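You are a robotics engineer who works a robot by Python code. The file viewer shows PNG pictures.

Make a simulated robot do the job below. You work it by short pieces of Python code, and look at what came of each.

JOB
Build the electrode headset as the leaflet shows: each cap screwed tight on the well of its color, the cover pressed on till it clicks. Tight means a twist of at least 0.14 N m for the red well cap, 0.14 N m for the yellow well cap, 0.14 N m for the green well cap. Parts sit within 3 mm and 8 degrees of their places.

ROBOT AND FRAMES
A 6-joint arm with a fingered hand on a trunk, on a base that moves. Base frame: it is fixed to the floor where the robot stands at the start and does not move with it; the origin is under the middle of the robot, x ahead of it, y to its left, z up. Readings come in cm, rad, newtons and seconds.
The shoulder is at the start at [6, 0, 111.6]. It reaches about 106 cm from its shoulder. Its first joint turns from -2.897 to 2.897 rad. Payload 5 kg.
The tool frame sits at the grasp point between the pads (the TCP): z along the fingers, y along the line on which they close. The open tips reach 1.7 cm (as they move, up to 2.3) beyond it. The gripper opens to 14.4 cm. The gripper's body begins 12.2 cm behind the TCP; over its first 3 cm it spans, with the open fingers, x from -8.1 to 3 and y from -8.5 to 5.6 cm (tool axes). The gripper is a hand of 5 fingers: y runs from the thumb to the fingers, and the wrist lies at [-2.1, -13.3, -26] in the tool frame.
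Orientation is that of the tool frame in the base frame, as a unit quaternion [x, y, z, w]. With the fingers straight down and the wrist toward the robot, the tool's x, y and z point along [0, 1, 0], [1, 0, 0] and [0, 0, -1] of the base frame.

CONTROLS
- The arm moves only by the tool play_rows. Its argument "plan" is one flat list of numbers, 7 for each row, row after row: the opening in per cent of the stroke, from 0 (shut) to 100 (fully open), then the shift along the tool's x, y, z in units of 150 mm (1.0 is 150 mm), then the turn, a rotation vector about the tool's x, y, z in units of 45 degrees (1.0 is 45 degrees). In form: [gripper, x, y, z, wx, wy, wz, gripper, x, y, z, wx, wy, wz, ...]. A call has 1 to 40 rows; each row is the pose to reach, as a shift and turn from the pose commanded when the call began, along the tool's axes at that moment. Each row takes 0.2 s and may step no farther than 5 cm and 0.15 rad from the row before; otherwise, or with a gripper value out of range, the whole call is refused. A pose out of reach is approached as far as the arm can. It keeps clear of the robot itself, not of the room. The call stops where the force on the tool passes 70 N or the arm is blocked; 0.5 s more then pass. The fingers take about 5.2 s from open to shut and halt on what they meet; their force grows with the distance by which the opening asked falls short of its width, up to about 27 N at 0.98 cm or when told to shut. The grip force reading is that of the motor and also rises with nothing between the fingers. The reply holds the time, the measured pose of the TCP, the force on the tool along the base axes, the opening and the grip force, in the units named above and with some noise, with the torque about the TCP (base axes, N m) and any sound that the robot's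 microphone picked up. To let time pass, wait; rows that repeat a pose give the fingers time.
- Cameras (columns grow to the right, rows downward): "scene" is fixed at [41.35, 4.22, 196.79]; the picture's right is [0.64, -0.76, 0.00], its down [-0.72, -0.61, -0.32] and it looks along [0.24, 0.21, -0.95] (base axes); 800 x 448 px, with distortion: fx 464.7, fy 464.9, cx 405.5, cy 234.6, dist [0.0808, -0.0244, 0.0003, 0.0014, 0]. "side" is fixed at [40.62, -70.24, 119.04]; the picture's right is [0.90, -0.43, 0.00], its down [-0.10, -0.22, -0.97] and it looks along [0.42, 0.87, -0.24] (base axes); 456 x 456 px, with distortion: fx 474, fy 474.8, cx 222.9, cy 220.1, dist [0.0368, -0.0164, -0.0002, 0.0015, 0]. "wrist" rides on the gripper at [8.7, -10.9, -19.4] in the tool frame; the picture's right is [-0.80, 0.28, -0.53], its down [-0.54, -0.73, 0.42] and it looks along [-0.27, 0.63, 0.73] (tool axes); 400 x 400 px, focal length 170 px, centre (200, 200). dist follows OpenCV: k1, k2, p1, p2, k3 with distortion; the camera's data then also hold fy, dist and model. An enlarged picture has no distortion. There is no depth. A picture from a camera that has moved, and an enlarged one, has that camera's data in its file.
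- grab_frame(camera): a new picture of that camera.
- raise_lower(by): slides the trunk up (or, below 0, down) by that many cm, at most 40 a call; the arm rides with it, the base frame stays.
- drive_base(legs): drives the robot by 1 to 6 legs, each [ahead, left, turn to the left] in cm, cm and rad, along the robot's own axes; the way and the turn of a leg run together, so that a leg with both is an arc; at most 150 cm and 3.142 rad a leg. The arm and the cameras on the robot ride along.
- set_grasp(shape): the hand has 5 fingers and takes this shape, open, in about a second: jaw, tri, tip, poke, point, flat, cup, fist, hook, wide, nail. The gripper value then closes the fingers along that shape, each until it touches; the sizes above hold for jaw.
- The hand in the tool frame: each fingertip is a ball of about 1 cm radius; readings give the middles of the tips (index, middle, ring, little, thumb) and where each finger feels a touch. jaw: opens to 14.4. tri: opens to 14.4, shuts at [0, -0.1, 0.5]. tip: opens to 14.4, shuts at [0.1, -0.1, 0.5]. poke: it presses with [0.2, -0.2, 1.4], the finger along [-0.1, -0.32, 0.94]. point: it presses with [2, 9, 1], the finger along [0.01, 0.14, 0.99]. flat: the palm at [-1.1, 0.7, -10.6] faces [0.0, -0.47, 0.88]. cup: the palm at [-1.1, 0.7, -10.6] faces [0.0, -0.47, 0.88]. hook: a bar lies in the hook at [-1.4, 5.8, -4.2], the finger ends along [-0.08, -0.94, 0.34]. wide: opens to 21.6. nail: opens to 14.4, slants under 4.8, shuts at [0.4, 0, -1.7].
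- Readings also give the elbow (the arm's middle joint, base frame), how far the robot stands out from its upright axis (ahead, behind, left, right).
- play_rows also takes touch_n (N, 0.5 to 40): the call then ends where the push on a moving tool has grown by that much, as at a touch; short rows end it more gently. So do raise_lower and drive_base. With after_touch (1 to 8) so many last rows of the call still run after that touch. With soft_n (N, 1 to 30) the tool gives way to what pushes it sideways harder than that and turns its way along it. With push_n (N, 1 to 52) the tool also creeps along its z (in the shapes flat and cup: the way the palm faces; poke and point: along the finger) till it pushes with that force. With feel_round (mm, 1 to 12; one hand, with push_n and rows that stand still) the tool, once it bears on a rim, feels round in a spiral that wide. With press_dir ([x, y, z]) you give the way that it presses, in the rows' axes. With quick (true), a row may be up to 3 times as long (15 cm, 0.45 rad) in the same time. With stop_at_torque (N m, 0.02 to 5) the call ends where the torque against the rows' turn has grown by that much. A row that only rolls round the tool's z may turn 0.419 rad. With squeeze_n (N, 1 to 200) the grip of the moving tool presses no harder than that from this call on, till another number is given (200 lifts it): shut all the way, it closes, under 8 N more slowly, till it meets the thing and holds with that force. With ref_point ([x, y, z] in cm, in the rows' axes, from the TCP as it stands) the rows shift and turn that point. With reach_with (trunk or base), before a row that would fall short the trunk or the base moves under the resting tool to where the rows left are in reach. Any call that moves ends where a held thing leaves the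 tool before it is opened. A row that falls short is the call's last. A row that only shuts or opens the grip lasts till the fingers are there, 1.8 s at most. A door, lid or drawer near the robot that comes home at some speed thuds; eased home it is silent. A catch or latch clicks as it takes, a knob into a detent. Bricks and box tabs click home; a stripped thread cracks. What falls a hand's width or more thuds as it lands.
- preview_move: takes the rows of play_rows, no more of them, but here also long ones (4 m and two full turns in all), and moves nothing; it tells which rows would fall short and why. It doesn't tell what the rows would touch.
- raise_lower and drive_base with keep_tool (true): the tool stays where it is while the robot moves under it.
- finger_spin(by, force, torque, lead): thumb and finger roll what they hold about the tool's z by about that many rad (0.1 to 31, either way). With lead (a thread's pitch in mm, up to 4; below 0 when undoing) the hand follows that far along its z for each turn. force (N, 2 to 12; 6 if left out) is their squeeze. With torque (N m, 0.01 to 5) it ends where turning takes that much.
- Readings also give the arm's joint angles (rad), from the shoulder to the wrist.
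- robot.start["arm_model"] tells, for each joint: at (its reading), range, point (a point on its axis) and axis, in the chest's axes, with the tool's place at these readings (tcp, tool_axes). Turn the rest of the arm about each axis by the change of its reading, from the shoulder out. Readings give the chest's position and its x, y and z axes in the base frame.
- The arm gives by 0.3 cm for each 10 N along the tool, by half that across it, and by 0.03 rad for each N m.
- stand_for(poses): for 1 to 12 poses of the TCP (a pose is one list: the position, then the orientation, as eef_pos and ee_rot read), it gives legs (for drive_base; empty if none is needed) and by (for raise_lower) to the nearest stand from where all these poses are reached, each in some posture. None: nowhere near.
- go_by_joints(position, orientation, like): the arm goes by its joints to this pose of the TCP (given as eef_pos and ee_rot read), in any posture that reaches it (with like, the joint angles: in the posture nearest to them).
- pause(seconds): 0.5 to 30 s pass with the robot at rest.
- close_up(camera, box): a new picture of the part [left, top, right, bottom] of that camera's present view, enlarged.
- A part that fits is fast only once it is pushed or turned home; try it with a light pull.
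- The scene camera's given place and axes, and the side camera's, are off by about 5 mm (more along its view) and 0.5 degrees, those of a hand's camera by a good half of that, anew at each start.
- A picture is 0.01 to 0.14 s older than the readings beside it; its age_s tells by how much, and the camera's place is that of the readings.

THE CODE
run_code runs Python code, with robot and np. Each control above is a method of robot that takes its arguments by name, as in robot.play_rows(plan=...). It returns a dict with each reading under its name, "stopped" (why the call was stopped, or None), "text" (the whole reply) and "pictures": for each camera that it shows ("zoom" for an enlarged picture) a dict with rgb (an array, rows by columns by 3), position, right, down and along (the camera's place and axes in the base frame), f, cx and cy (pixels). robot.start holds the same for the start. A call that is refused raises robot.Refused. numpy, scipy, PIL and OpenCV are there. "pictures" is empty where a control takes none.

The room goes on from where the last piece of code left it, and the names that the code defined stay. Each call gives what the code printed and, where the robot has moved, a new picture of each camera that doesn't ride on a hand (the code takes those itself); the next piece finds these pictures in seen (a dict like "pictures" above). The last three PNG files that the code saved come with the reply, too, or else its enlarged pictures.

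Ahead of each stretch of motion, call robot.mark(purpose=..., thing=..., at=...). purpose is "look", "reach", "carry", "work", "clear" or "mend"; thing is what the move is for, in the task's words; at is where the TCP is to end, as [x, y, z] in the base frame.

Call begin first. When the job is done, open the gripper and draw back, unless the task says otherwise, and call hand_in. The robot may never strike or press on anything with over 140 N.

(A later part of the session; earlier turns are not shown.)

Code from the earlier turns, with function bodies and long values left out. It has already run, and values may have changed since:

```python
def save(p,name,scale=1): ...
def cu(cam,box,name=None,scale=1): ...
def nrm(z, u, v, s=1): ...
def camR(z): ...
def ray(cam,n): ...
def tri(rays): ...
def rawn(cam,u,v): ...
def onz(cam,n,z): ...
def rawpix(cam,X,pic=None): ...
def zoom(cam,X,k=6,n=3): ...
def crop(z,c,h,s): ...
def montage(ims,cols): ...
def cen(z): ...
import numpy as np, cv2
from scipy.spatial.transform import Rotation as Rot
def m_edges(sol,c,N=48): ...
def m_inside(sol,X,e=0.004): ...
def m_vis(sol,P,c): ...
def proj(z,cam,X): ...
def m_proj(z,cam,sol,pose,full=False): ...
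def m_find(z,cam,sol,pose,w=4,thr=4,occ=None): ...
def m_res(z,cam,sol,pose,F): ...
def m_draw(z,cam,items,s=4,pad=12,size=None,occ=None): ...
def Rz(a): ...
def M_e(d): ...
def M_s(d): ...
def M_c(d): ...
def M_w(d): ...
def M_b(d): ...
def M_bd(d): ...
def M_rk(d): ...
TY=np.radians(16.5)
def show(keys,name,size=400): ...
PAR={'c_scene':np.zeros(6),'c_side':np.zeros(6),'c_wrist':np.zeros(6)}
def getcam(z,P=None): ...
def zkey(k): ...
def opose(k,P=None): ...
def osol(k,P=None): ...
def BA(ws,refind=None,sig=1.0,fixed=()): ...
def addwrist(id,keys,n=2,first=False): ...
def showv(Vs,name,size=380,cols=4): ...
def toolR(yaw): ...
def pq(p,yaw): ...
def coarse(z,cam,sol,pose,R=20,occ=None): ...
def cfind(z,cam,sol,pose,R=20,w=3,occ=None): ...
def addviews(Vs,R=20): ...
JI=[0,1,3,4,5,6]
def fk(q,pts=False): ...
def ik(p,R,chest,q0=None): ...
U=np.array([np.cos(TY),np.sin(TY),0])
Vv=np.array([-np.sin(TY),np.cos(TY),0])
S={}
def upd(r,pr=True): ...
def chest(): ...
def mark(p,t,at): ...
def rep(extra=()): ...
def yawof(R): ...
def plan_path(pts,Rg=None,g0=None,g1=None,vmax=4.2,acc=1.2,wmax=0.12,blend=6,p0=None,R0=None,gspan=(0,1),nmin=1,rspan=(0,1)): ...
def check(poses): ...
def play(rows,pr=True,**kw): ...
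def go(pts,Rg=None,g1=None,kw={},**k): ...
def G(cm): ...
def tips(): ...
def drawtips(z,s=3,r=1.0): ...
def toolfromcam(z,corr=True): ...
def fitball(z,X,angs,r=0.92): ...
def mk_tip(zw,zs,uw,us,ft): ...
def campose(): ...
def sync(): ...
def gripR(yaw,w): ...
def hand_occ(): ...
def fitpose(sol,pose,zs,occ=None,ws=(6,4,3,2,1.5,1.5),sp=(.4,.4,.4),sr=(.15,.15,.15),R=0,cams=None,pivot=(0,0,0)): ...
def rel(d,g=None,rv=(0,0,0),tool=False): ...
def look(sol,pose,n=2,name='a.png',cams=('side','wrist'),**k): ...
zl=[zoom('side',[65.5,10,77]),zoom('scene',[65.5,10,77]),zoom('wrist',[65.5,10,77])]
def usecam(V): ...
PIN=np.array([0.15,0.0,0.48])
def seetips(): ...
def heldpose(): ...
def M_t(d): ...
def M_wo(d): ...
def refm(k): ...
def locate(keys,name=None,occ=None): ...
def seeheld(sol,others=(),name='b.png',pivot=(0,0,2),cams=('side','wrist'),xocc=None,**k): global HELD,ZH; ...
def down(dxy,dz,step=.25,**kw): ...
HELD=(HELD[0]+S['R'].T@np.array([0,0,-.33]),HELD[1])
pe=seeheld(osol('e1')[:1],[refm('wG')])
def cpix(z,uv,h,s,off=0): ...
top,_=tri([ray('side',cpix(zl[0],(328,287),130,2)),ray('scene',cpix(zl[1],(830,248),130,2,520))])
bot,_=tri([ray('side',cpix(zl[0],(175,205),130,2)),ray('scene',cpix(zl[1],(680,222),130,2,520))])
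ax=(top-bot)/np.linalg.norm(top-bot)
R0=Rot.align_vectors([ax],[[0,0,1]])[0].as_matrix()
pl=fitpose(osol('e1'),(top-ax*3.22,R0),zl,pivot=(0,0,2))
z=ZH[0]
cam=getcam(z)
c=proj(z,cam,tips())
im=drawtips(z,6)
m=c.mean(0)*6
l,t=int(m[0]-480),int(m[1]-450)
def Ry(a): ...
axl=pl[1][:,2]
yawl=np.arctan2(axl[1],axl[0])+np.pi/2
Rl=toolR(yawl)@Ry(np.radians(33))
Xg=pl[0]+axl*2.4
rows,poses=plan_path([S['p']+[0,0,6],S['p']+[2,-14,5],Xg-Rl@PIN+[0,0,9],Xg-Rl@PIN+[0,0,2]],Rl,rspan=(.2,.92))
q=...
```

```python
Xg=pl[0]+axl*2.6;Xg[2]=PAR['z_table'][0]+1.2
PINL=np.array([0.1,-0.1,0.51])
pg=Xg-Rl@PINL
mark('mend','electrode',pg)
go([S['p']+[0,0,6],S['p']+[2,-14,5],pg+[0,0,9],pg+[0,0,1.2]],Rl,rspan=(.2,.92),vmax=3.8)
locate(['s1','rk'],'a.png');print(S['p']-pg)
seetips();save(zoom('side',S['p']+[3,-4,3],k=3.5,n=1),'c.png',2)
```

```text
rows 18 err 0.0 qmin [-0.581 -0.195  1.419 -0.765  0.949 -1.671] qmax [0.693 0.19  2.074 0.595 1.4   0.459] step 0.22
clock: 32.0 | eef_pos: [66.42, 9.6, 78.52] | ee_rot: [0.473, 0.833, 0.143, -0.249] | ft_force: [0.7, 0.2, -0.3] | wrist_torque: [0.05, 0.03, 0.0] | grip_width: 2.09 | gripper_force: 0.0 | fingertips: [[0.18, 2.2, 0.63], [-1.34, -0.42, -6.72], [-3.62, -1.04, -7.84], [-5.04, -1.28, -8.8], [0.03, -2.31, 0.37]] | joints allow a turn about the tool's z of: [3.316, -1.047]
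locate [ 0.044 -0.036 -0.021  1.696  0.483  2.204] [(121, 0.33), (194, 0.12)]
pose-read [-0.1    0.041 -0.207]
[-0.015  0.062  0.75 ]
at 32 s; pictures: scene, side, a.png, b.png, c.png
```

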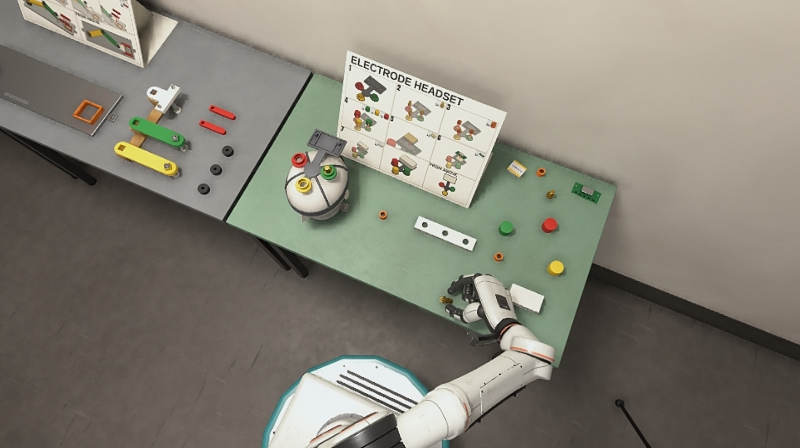

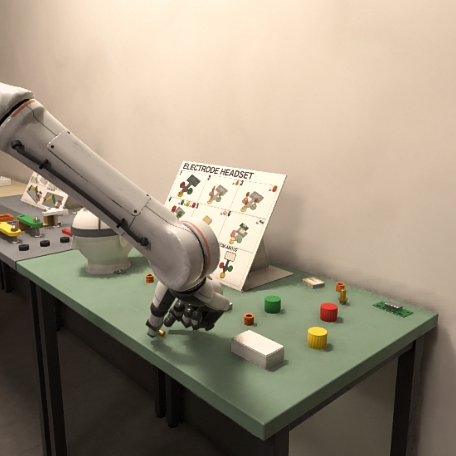

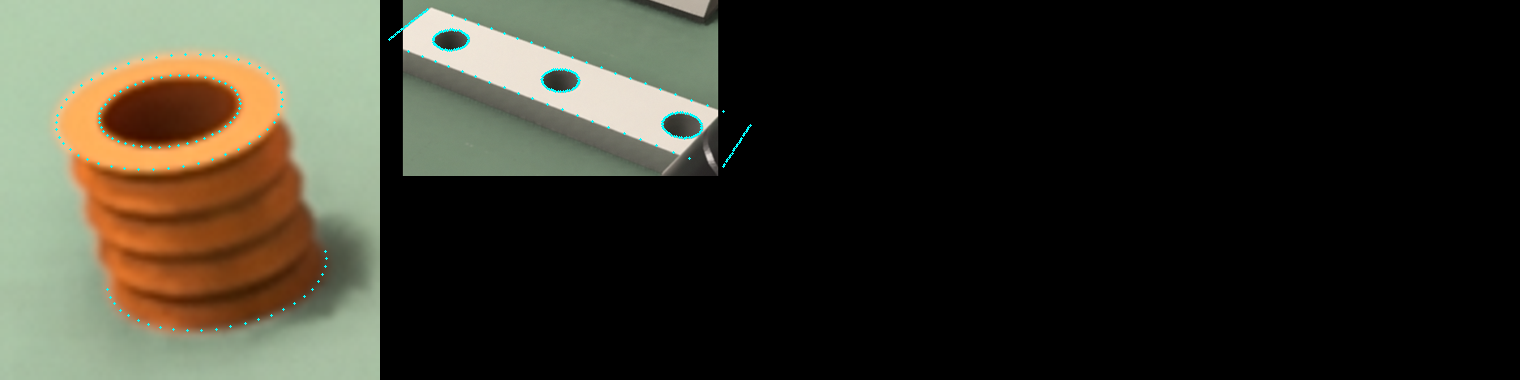

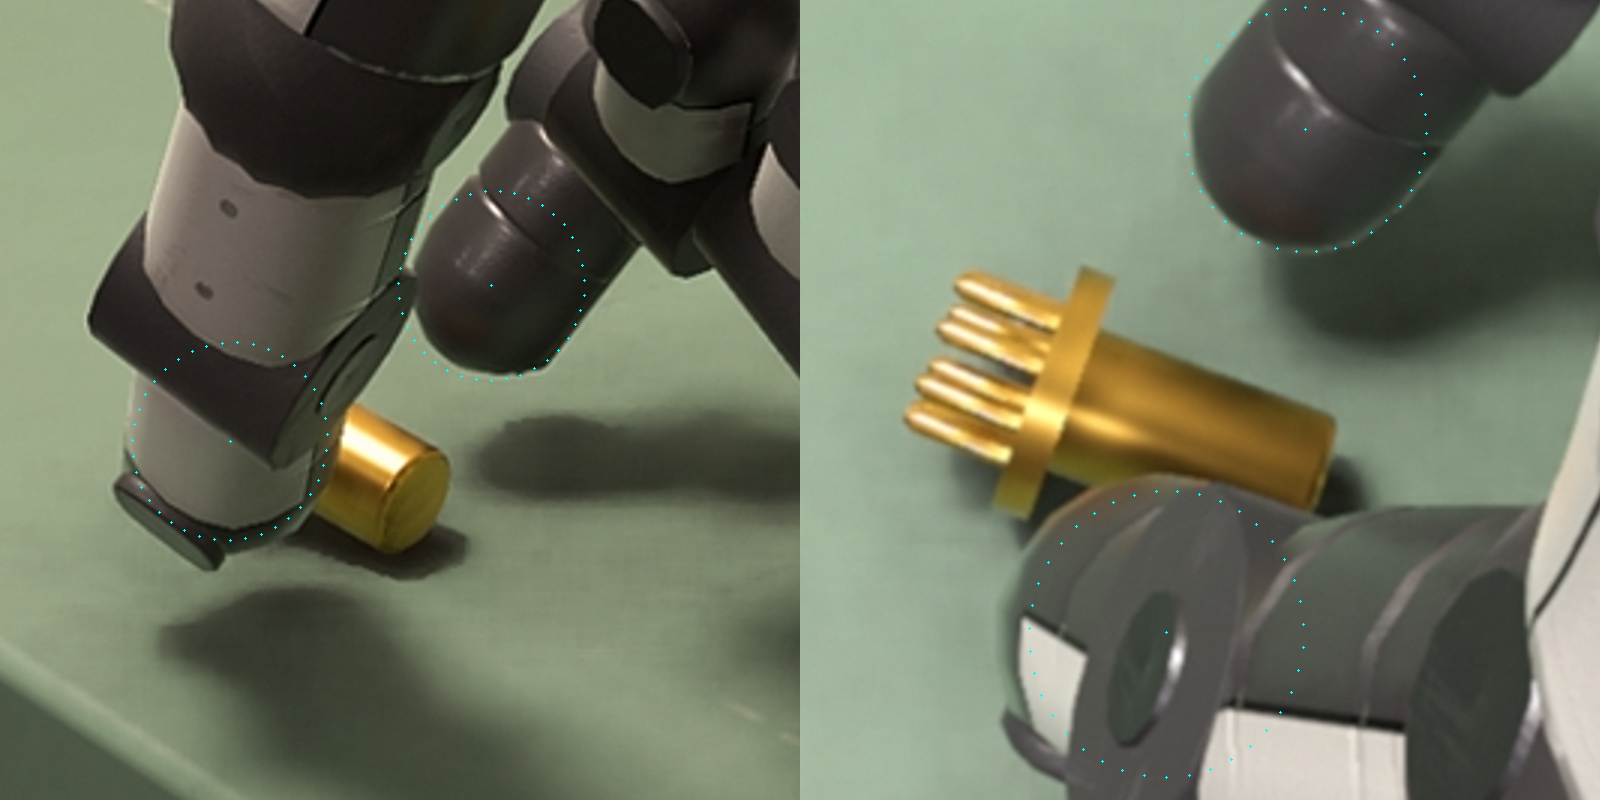

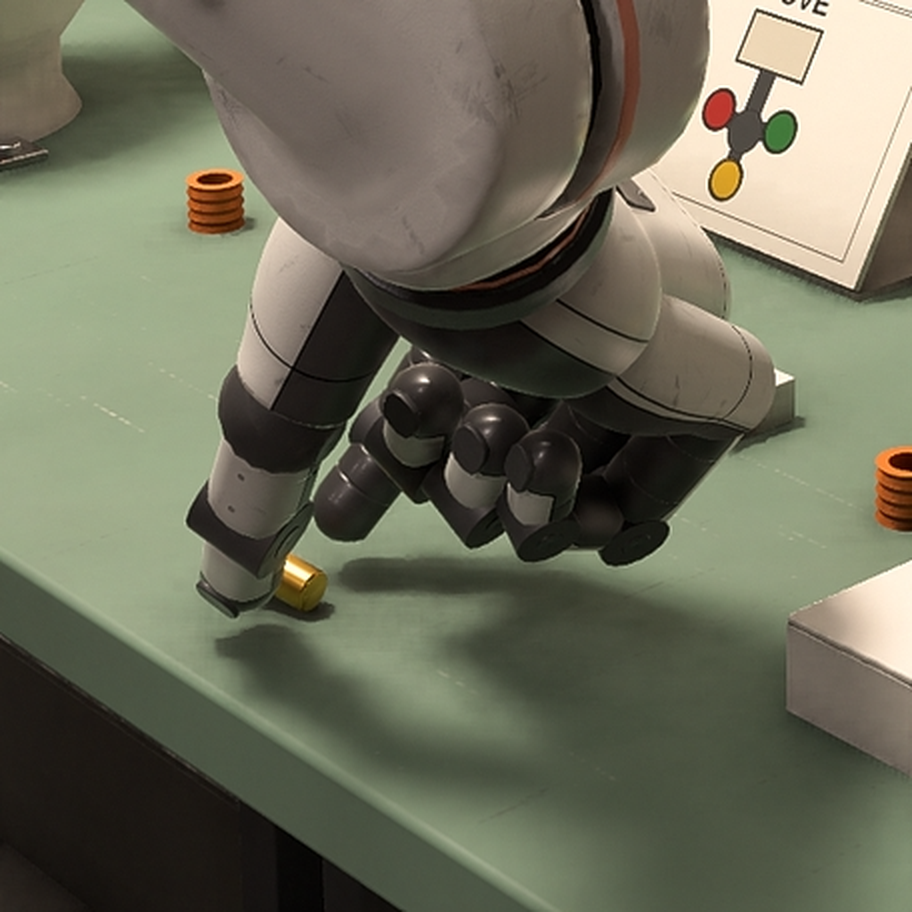

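```python
d=pg-S['p'];r=down(d[:2],-d[2],step=.15,touch_n=1.5)
locate(['s1','rk']);print(S['p']-pg,tips()[:,2]-PAR['z_table'])
seetips();
```

```text
clock: 34.0 | eef_pos: [66.47, 9.64, 77.86] | ee_rot: [0.474, 0.833, 0.142, -0.249] | ft_force: [0.1, 0.6, 0.2] | wrist_torque: [0.0, 0.04, -0.01] | grip_width: 2.15 | gripper_force: 0.1 | fingertips: [[0.18, 2.2, 0.63], [-1.34, -0.42, -6.72], [-3.62, -1.04, -7.84], [-5.04, -1.28, -8.8], [0.03, -2.31, 0.37]] | touch: [-, -, -, -, [-0.79, -2.61, 1.68]] | joints allow a turn about the tool's z of: [3.491, -1.047] | stopped in row 6: the force on the tool changed by as much as was asked; the commanded pose now lies on the row's line, as far along as the tool got
locate [-0.043  0.081  0.005  0.302 -1.087  3.818] [(121, 0.25), (194, 0.13)]
pose-read [-0.013 -0.032 -0.088]
[0.123 0.029 0.209] [1.348 1.495]
at 34 s; pictures: scene, side, b.png
```

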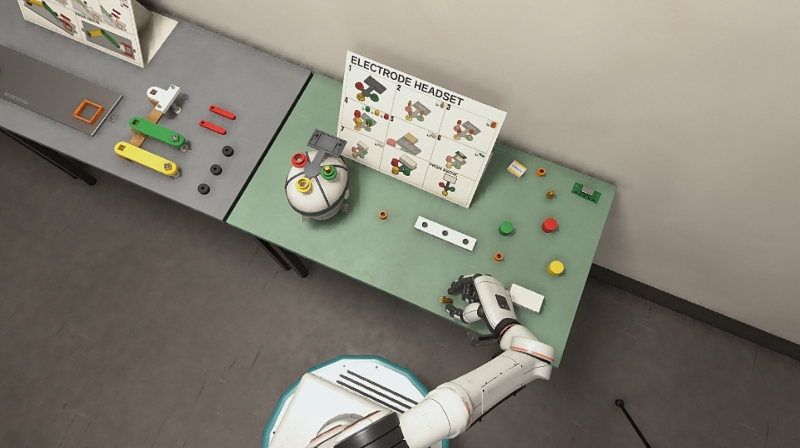

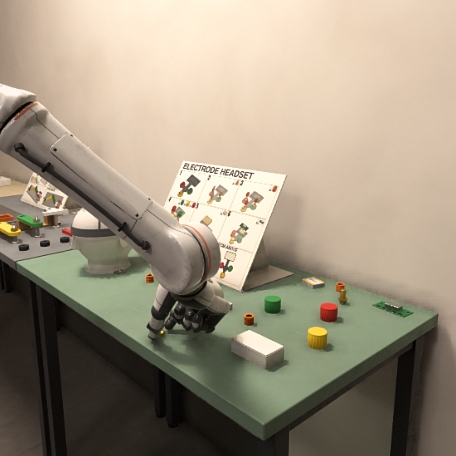

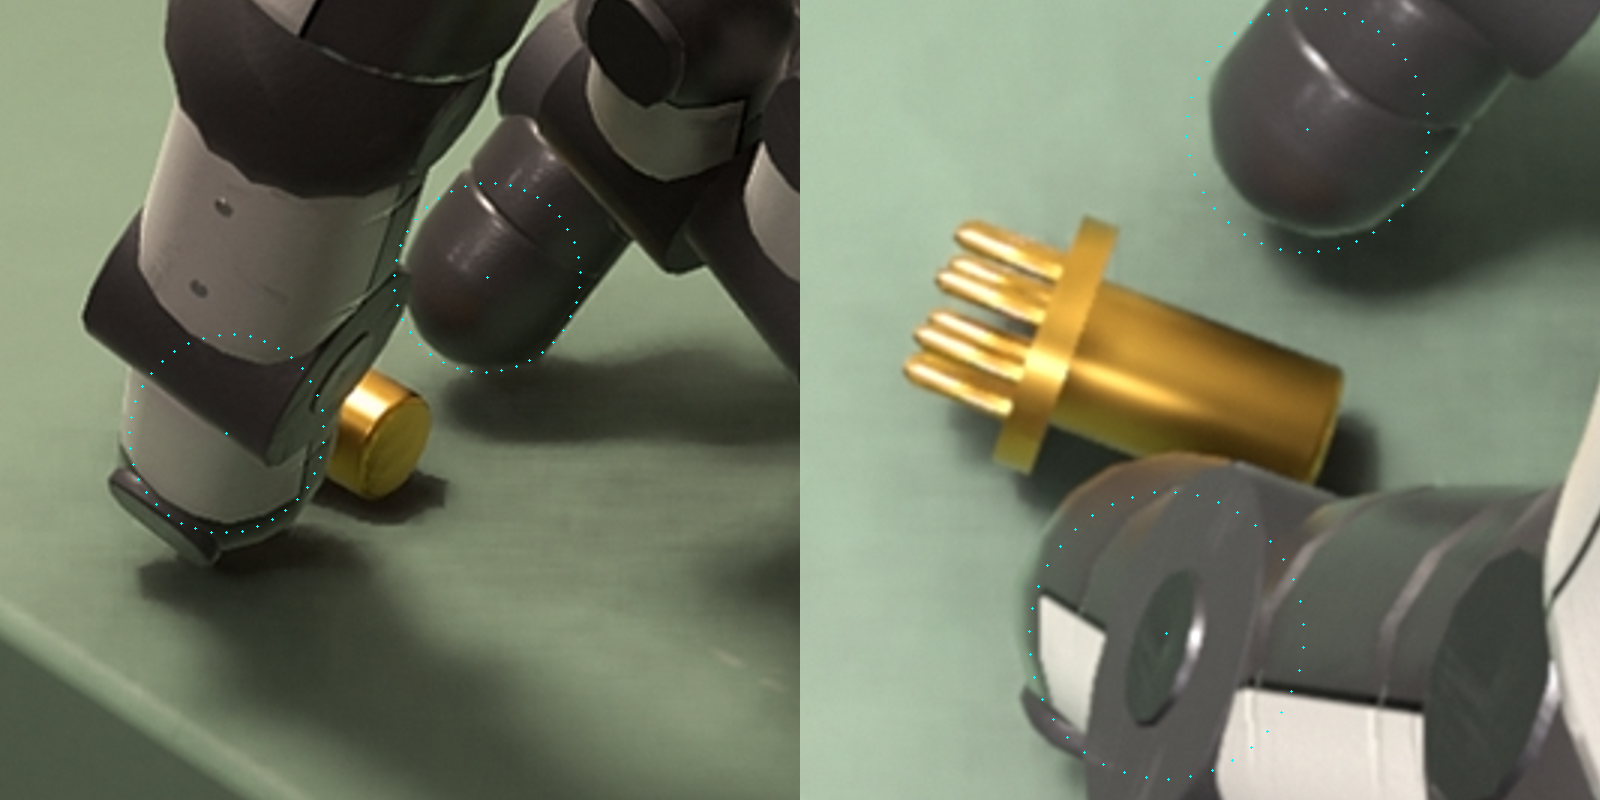

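```python
def rowto(p,R,g=None): return [S['g'] if g is None else g,*(S['R'].T@(p-S['p'])/15),*(Rot.from_matrix(S['R'].T@R).as_rotvec()/(np.pi/4))]
yh=Rl[:,1];axh=np.cross([0,0,1],yh);dR=Rot.from_rotvec(axh*np.radians(3)).as_matrix();print(dR@yh)
c=S['p']+S['R']@[-0.79,-2.61,1.68]
p2=c+dR@(S['p']-c)-0.2*yh+[0,0,.04];R2=dR@S['R']
play([rowto(p2,R2),rowto(p2,R2,0)],squeeze_n=4)
locate(['s1','rk']);print(tips()[:,2]-PAR['z_table'])
seetips();
```

```text
[ 0.858  0.51  -0.052]
clock: 35.7 | eef_pos: [66.46, 9.55, 77.94] | ee_rot: [0.481, 0.828, 0.123, -0.26] | ft_force: [0.0, 0.6, 2.1] | wrist_torque: [-0.01, 0.02, 0.01] | grip_width: 0.25 | gripper_force: 3.1 | fingertips: [[0.17, 1.03, 0.61], [-1.33, -0.52, -7.46], [-3.48, -0.98, -8.47], [-5.13, -0.96, -9.33], [-0.02, -1.37, 0.43]] | touch: [[-0.01, 0.31, 1.11], -, -, -, [-0.12, -0.65, 0.93]] | joints allow a turn about the tool's z of: [3.316, -1.222]
locate [ 0.038  0.081 -0.053  0.248 -0.042  2.874] [(121, 0.27), (193, 0.1)]
pose-read [-0.041  0.001 -0.211]
[1.273 1.437]
at 36 s; pictures: scene, side, b.png
```

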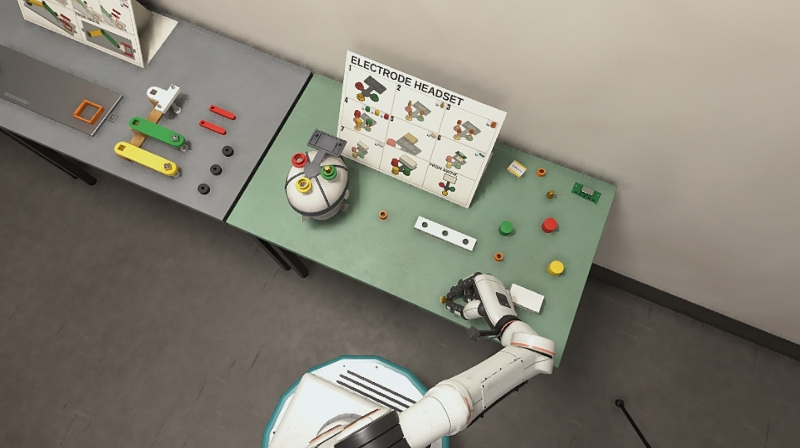

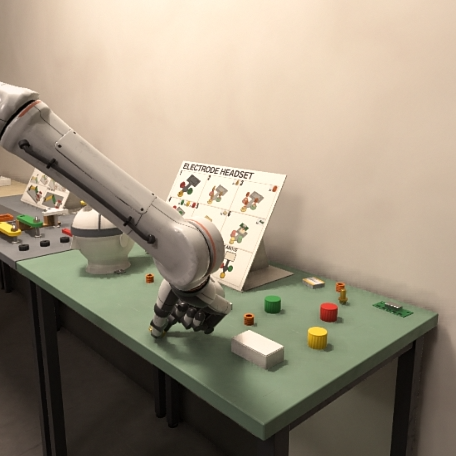

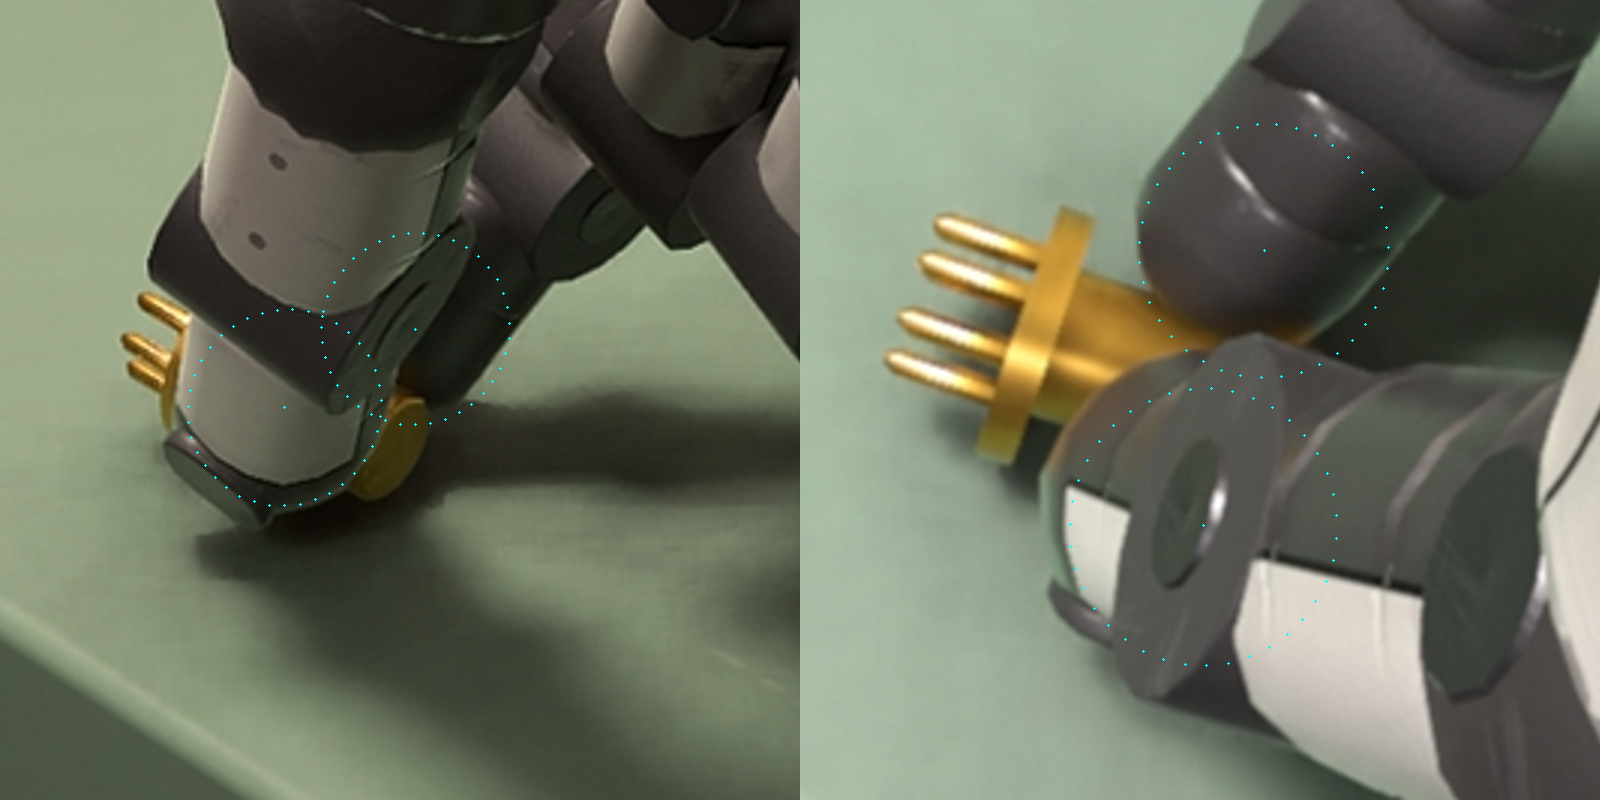

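```python
HELD=(S['R'].T@(pl[0]-S['p']),S['R'].T@pl[1])
za=zoom('wrist',S['p']+S['R']@[0,0,1],n=1)
play([rel([0,0,h]) for h in (.15,.35,.6,.8)])
zb=zoom('wrist',S['p']+S['R']@[0,0,1],n=1)
print(za['cx'],za['cy'],zb['cx'],zb['cy'])
sync();seetips();
```

```text
clock: 37.0 | eef_pos: [66.28, 9.57, 78.58] | ee_rot: [0.48, 0.829, 0.122, -0.261] | ft_force: [-0.1, 0.1, 0.6] | wrist_torque: [-0.02, 0.02, 0.03] | grip_width: 0.01 | gripper_force: 3.3 | fingertips: [[0.2, 0.73, 0.64], [-1.31, -0.5, -7.64], [-3.44, -0.83, -8.66], [-5.1, -1.0, -9.38], [-0.07, -1.16, 0.4]] | joints allow a turn about the tool's z of: [3.142, -1.222] | stopped in row 4: the held thing left the tool; the commanded pose is now the measured one
232.8 -35.8 232.8 -29.9
cam-read [-0.065  0.002 -0.091] [ 2.376 -1.422  1.665]
at 37 s; pictures: scene, side, b.png
```

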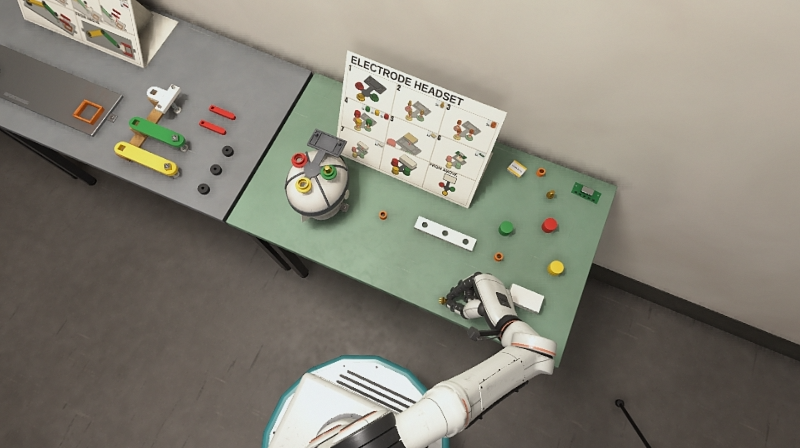

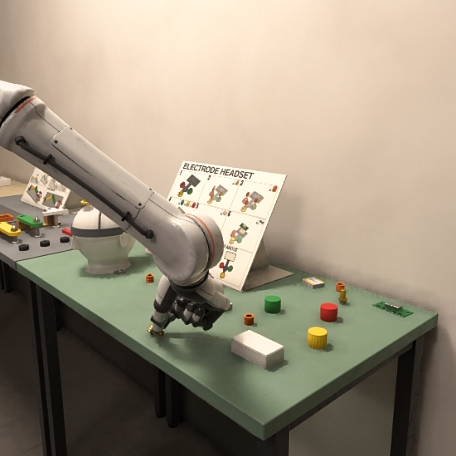

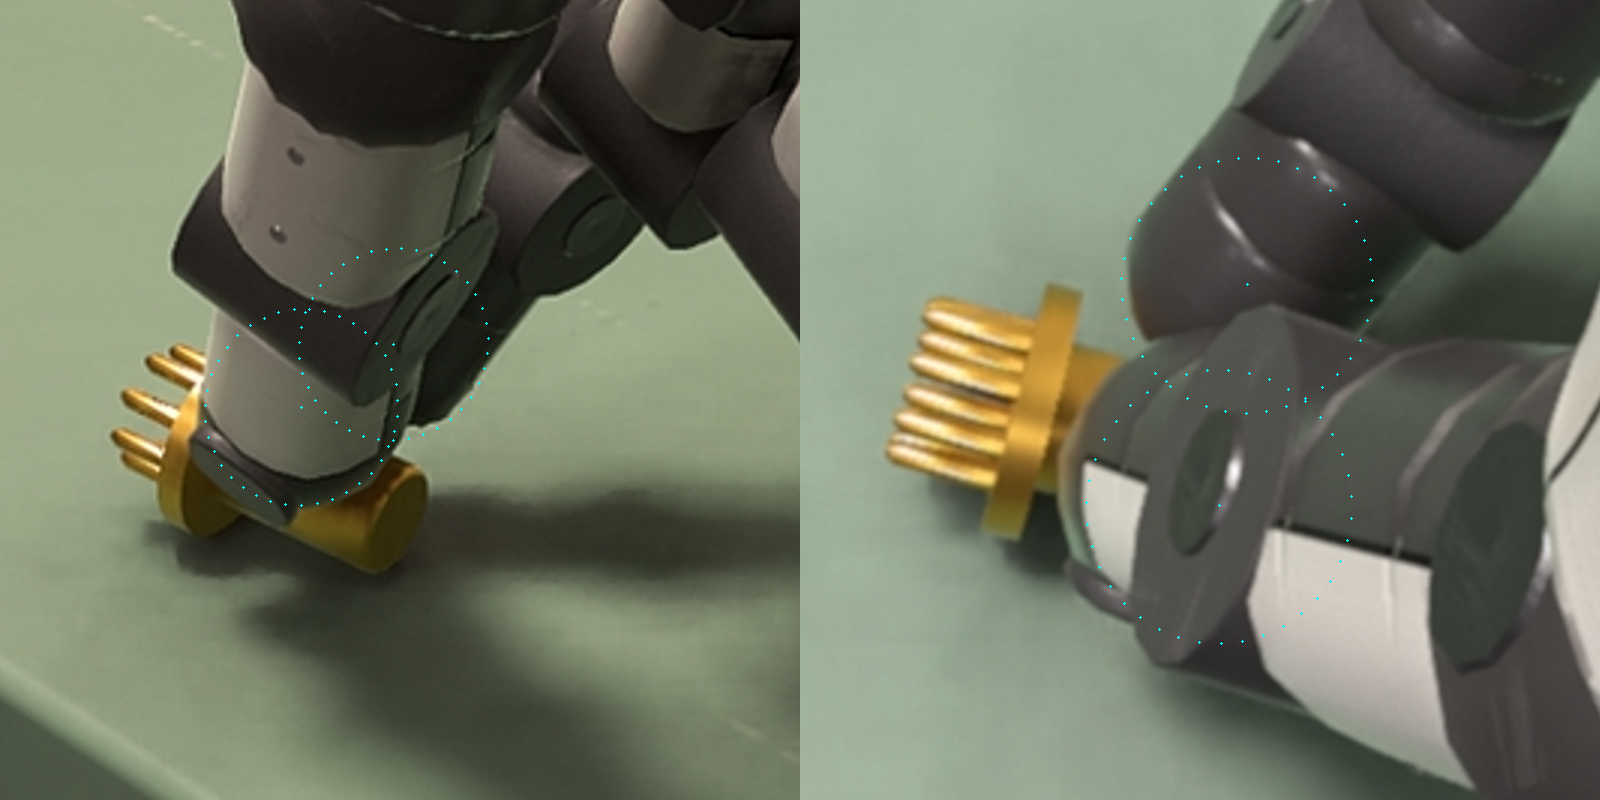

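```python
Xs=pl[0]+axl*2.3;Xs[2]=PAR['z_table'][0]
mark('mend','electrode',Xs+[0,0,0])
yw=yawl-np.radians(7)
go([S['p']+[0,0,1.5],Xs+[0,0,4.5]],toolR(yw),rspan=(.15,1))
upd(robot.set_grasp(shape='nail'));S['g']=100.
sync()
locate(['s1','rk'])
zl=[zoom('side',Xs+[0,0,1]),zoom('wrist',Xs+[0,0,1])];zl[1]['id']=S['id']
pl2=fitpose(osol('e1'),(pl[0]+[-.4,-.2,0],Rz(-.13)@pl[1]),zl,pivot=(0,0,2),R=20);print(pl2[0],pl2[1][:,2],np.degrees(np.arctan2(pl2[1][1,2],pl2[1][0,2])))
montage([m_draw(z,getcam(z),[(osol('e1'),pl2)],size=450,pad=30) for z in zl],2).save('a.png')
```

```text
rows 9 err 0.0 qmin [ 0.401 -0.236  2.046  0.455  0.635 -1.599] qmax [ 0.673  0.201  2.338  0.569  1.327 -1.142] step 0.14
clock: 39.3 | eef_pos: [65.9, 10.17, 80.61] | ee_rot: [0.545, 0.839, 0.0, 0.002] | ft_force: [-0.3, -0.1, 0.2] | wrist_torque: [0.01, 0.0, -0.01] | grip_width: 0.01 | gripper_force: 2.8 | fingertips: [[0.2, 0.73, 0.64], [-1.31, -0.5, -7.64], [-3.51, -0.79, -8.66], [-5.1, -1.0, -9.38], [-0.07, -1.16, 0.4]] | joints allow a turn about the tool's z of: [0.0, -1.745]
clock: 40.2 | eef_pos: [65.91, 10.16, 80.61] | ee_rot: [0.545, 0.839, 0.0, 0.002] | ft_force: [-0.2, 0.3, 0.6] | wrist_torque: [0.01, -0.02, 0.02] | grip_width: 13.26 | gripper_force: 0.1 | fingertips: [[0.03, 7.8, 0.51], [-1.31, -0.59, -6.84], [-3.5, -0.96, -7.9], [-5.22, -1.18, -9.07], [0.08, -7.95, 0.36]]
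cam-read [ 0.033 -0.118 -0.119] [1.084 0.058 2.236]
locate [-0.016  0.045 -0.12   0.296 -1.073  1.202] [(121, 0.16), (190, 0.12)]
pose-read [-0.113 -0.042  0.004]
fit n [101, 98] med 0.78 shift [ 0.311  0.348 -0.143] sd [0.006 0.008 0.007] tilt deg [ 25.746 -49.522] sd [0.824 1.535 0.492]
[64.549 12.105 77.122] [ 0.449 -0.864 -0.226] -62.530136905146634
at 41 s; pictures: scene, side, a.png
```

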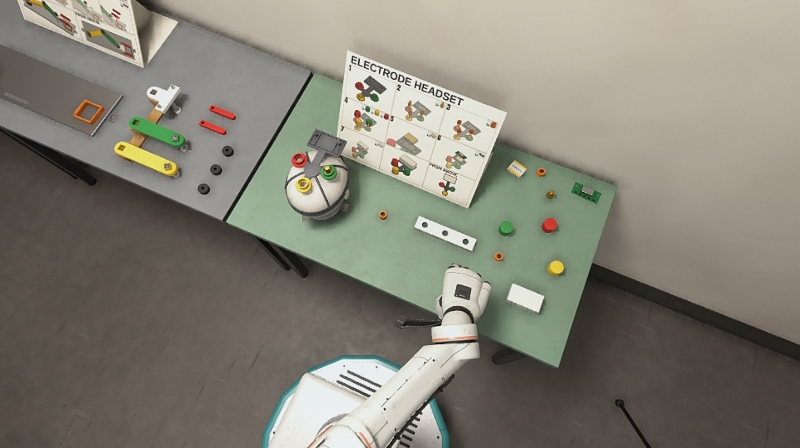

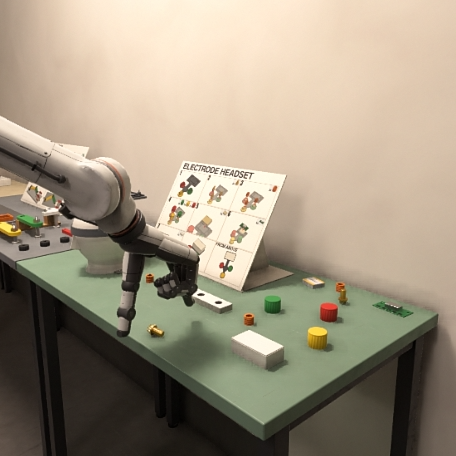

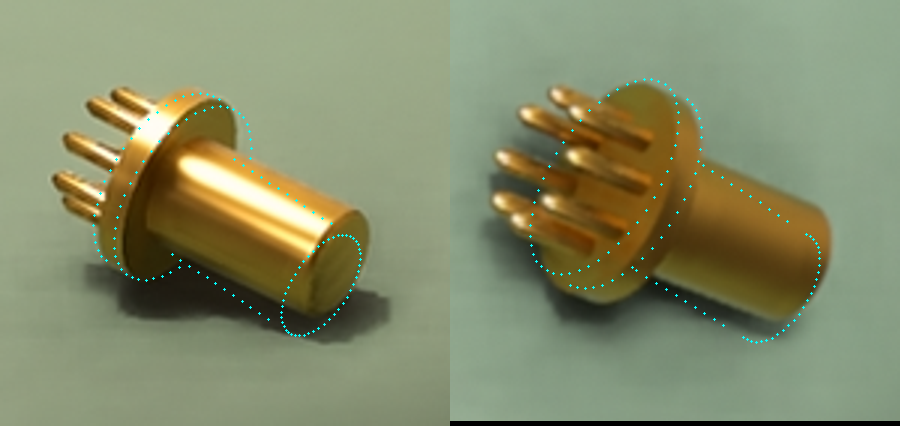

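```python
pl2=fitpose(osol('e1'),(pl[0]+[-.3,-.1,0],Rz(.09)@pl[1]),zl,pivot=(0,0,2),R=20);print(pl2[0],pl2[1][:,2],np.degrees(np.arctan2(pl2[1][1,2],pl2[1][0,2])))
montage([m_draw(z,getcam(z),[(osol('e1'),pl2)],size=450,pad=30) for z in zl],2).save('a.png')
axl=pl2[1][:,2];yawl=np.arctan2(axl[1],axl[0])+np.pi/2
Xs=pl2[0]+axl*2.4;Xs[2]=PAR['z_table'][0]
Rl=toolR(yawl);pg=Xs+[0,0,3.6]-Rl@[0.4,0,0]
go([pg],Rl,G(2.3),gspan=(0,.01),nmin=21,kw=dict(squeeze_n=10))
sync();seetips();
```

```text
fit n [135, 113] med 0.19 shift [-0.112  0.045 -0.032] sd [0.003 0.005 0.005] tilt deg [ 33.503 -45.008] sd [4.983 6.786 1.759]
[64.329 11.957 77.186] [ 0.585 -0.786 -0.202] -53.33659366896343
rows 21 err 0.0 qmin [ 0.405 -0.237  2.285  0.459  0.639 -1.559] qmax [ 0.472 -0.152  2.339  0.559  0.8   -1.155] step 0.03
clock: 44.9 | eef_pos: [66.01, 9.78, 79.64] | ee_rot: [0.453, 0.892, 0.001, 0.002] | ft_force: [-0.6, 0.1, 0.2] | wrist_torque: [0.01, 0.02, 0.0] | grip_width: 2.28 | gripper_force: 0.0 | fingertips: [[0.35, 2.21, -1.6], [-1.23, -0.58, -6.64], [-3.5, -0.96, -7.9], [-5.23, -1.21, -8.8], [0.22, -2.27, -1.74]] | joints allow a turn about the tool's z of: [0.349, -1.396]
cam-read [ 0.149 -0.075 -0.004] [ 5.019 -3.267  0.831]
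at 45 s; pictures: scene, side, a.png, b.png
```

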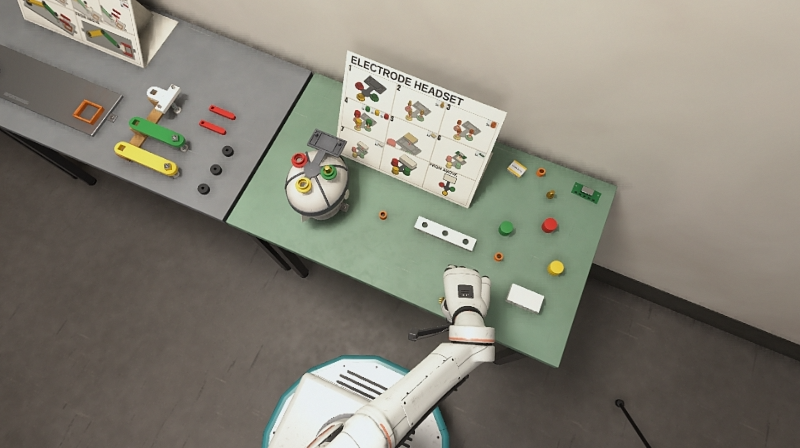

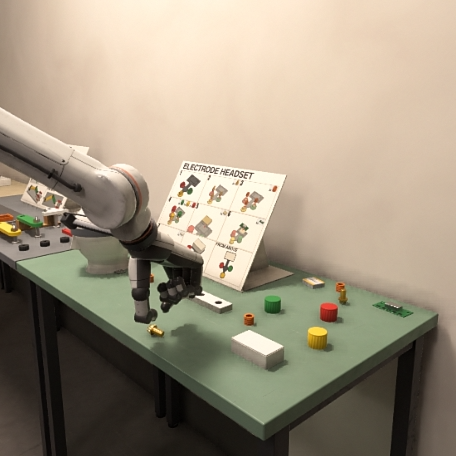

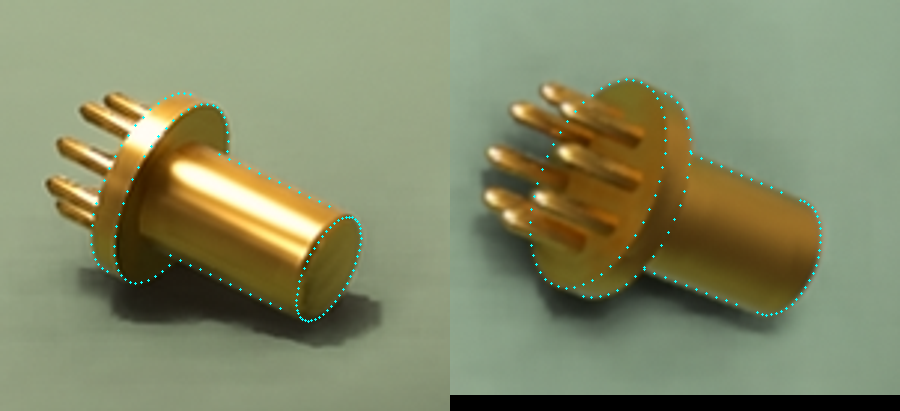

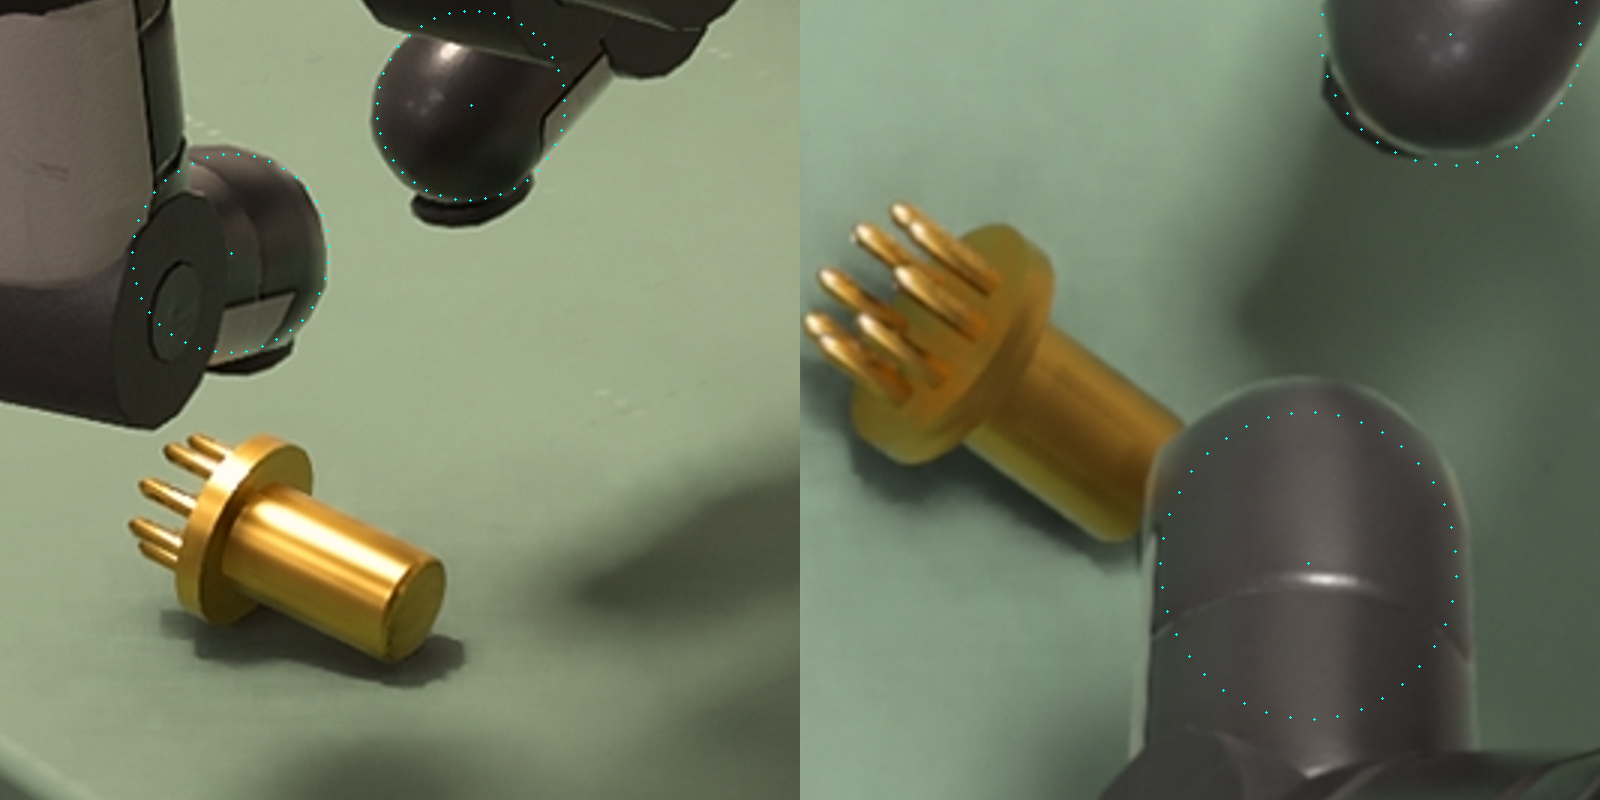

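```python
locate(['s1','rk'])
Xs=pl2[0]+axl*2.35;Xs[2]=PAR['z_table'][0]
pg=Xs+[0,0,0.2]-Rl@[0.3,-0.03,0]
go([pg],Rl,vmax=1.2,acc=.5)
play([rel([0,0,0])]*6,push_n=3)
locate(['s1','rk']);print(S['p']-pg,tips()[:,2]-PAR['z_table'])
seetips();
```

```text
locate [-0.077  0.028 -0.059  0.409 -2.14   1.012] [(121, 0.15), (145, 0.11)]
pose-read [-0.083  0.012 -0.038]
rows 5 err 0.0 qmin [ 0.467 -0.15   2.292  0.565  0.719 -1.647] qmax [ 0.468 -0.1    2.329  0.672  0.781 -1.548] step 0.04
clock: 46.3 | eef_pos: [65.94, 9.99, 76.17] | ee_rot: [0.448, 0.894, 0.0, -0.003] | ft_force: [0.2, -0.7, -0.1] | wrist_torque: [0.0, -0.03, -0.01] | grip_width: 2.28 | gripper_force: 0.1 | fingertips: [[0.35, 2.21, -1.6], [-1.23, -0.58, -6.64], [-3.5, -0.96, -7.9], [-5.23, -1.21, -8.8], [0.22, -2.27, -1.74]] | joints allow a turn about the tool's z of: [0.349, -1.396]
clock: 47.8 | eef_pos: [66.01, 9.92, 75.44] | ee_rot: [0.444, 0.896, 0.001, -0.003] | ft_force: [0.0, -0.9, 0.4] | mean force: [0.04, -0.06, 0.12] | wrist_torque: [0.0, 0.0, 0.0] | grip_width: 2.28 | gripper_force: 0.0 | fingertips: [[0.35, 2.21, -1.6], [-1.23, -0.58, -6.64], [-3.5, -0.96, -7.9], [-5.23, -1.21, -8.8], [0.22, -2.27, -1.74]] | joints allow a turn about the tool's z of: [0.349, -1.396]
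locate [ 0.047  0.049 -0.056  0.216  0.042  2.168] [(121, 0.19), (132, 0.16)]
pose-read [-0.026 -0.036  0.053]
[ 0.077 -0.004 -0.696] [1.103 1.247]
at 48 s; pictures: scene, side, b.png
```

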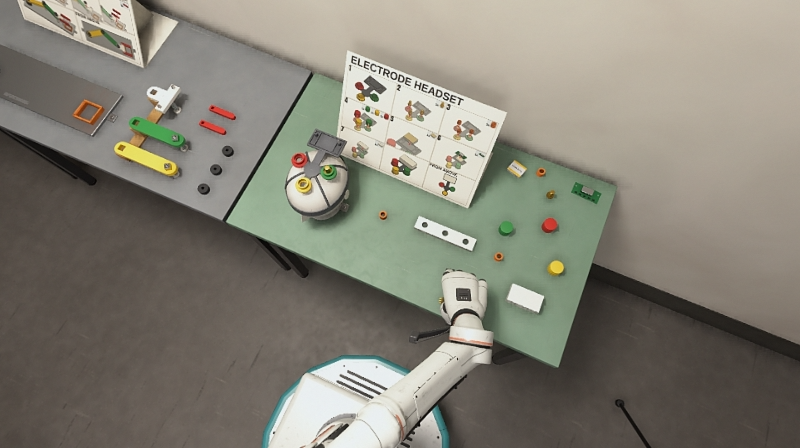

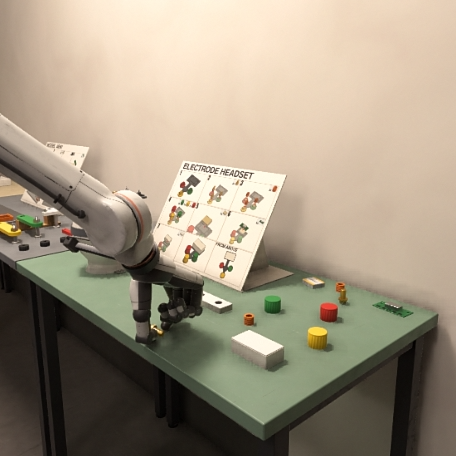

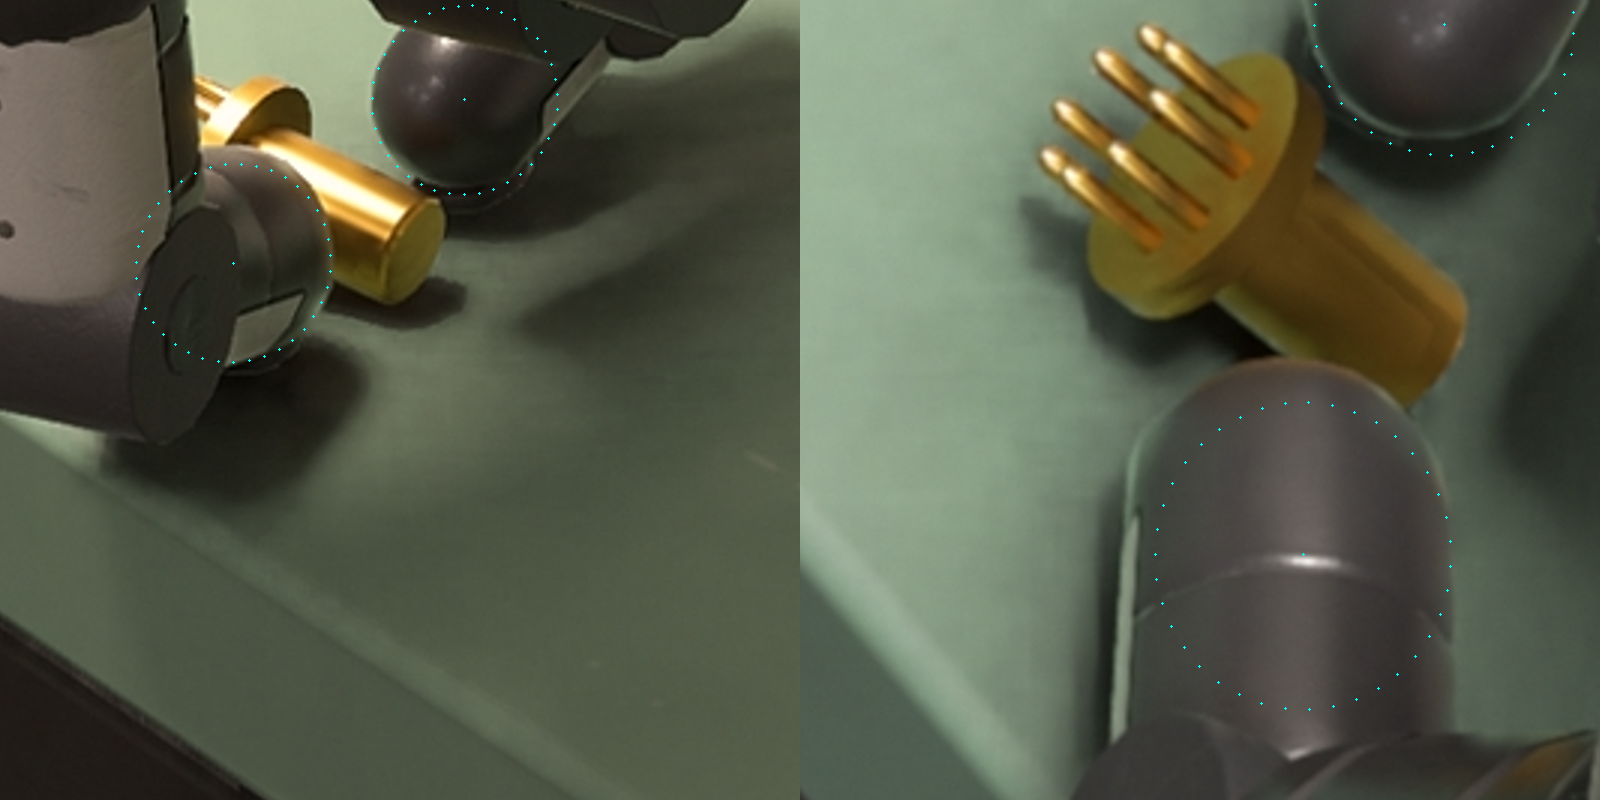

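```python
play([rel([0,0,0])]*4,push_n=3)
play([rel([0,0,0],0)]*2,push_n=3,squeeze_n=5)
locate(['s1','rk']);print(S['p']-pg,tips()[:,2]-PAR['z_table'])
def seetips():
    c=tips().mean(0)
    zs=zoom('side',c,n=1);zw=zoom('wrist',c+S['R']@[0,0,.5],n=1)
    montage([drawtips(zs).crop((300,300,1100,1100)),drawtips(zw).crop((200,200,1000,1000))],2).save('b.png');return zs,zw
seetips();
```

```text
clock: 48.8 | eef_pos: [65.99, 10.0, 75.33] | ee_rot: [0.445, 0.896, 0.001, -0.002] | ft_force: [1.0, -0.1, 2.9] | mean force: [0.05, -0.47, 1.91] | wrist_torque: [0.06, -0.04, -0.02] | grip_width: 2.39 | gripper_force: 0.0 | fingertips: [[0.39, 2.25, -1.64], [-1.23, -0.58, -6.64], [-3.5, -0.96, -7.9], [-5.23, -1.21, -8.8], [0.28, -2.22, -1.79]] | touch: [[0.93, 1.64, -0.58], -, -, -, -] | joints allow a turn about the tool's z of: [0.349, -1.396]
clock: 50.5 | eef_pos: [66.0, 10.03, 75.34] | ee_rot: [0.445, 0.896, 0.001, -0.002] | ft_force: [-0.7, 0.6, 1.0] | mean force: [0.13, 0.24, 1.37] | wrist_torque: [0.02, 0.01, 0.03] | grip_width: 0.78 | gripper_force: 5.0 | fingertips: [[0.44, 1.24, -1.55], [-1.2, -0.58, -7.66], [-3.55, -0.91, -8.75], [-5.23, -0.9, -9.57], [0.28, -1.64, -1.88]] | touch: [[0.6, 0.51, -1.37], -, -, -, [0.43, -0.74, -1.61]] | joints allow a turn about the tool's z of: [0.349, -1.396]
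locate [ 0.073  0.019  0.002 -0.005  0.812  2.859] [(121, 0.21), (133, 0.16)]
pose-read [-0.095 -0.073 -0.002]
[-0.002  0.069 -0.851] [0.898 1.233]
at 51 s; pictures: scene, side, b.png
```

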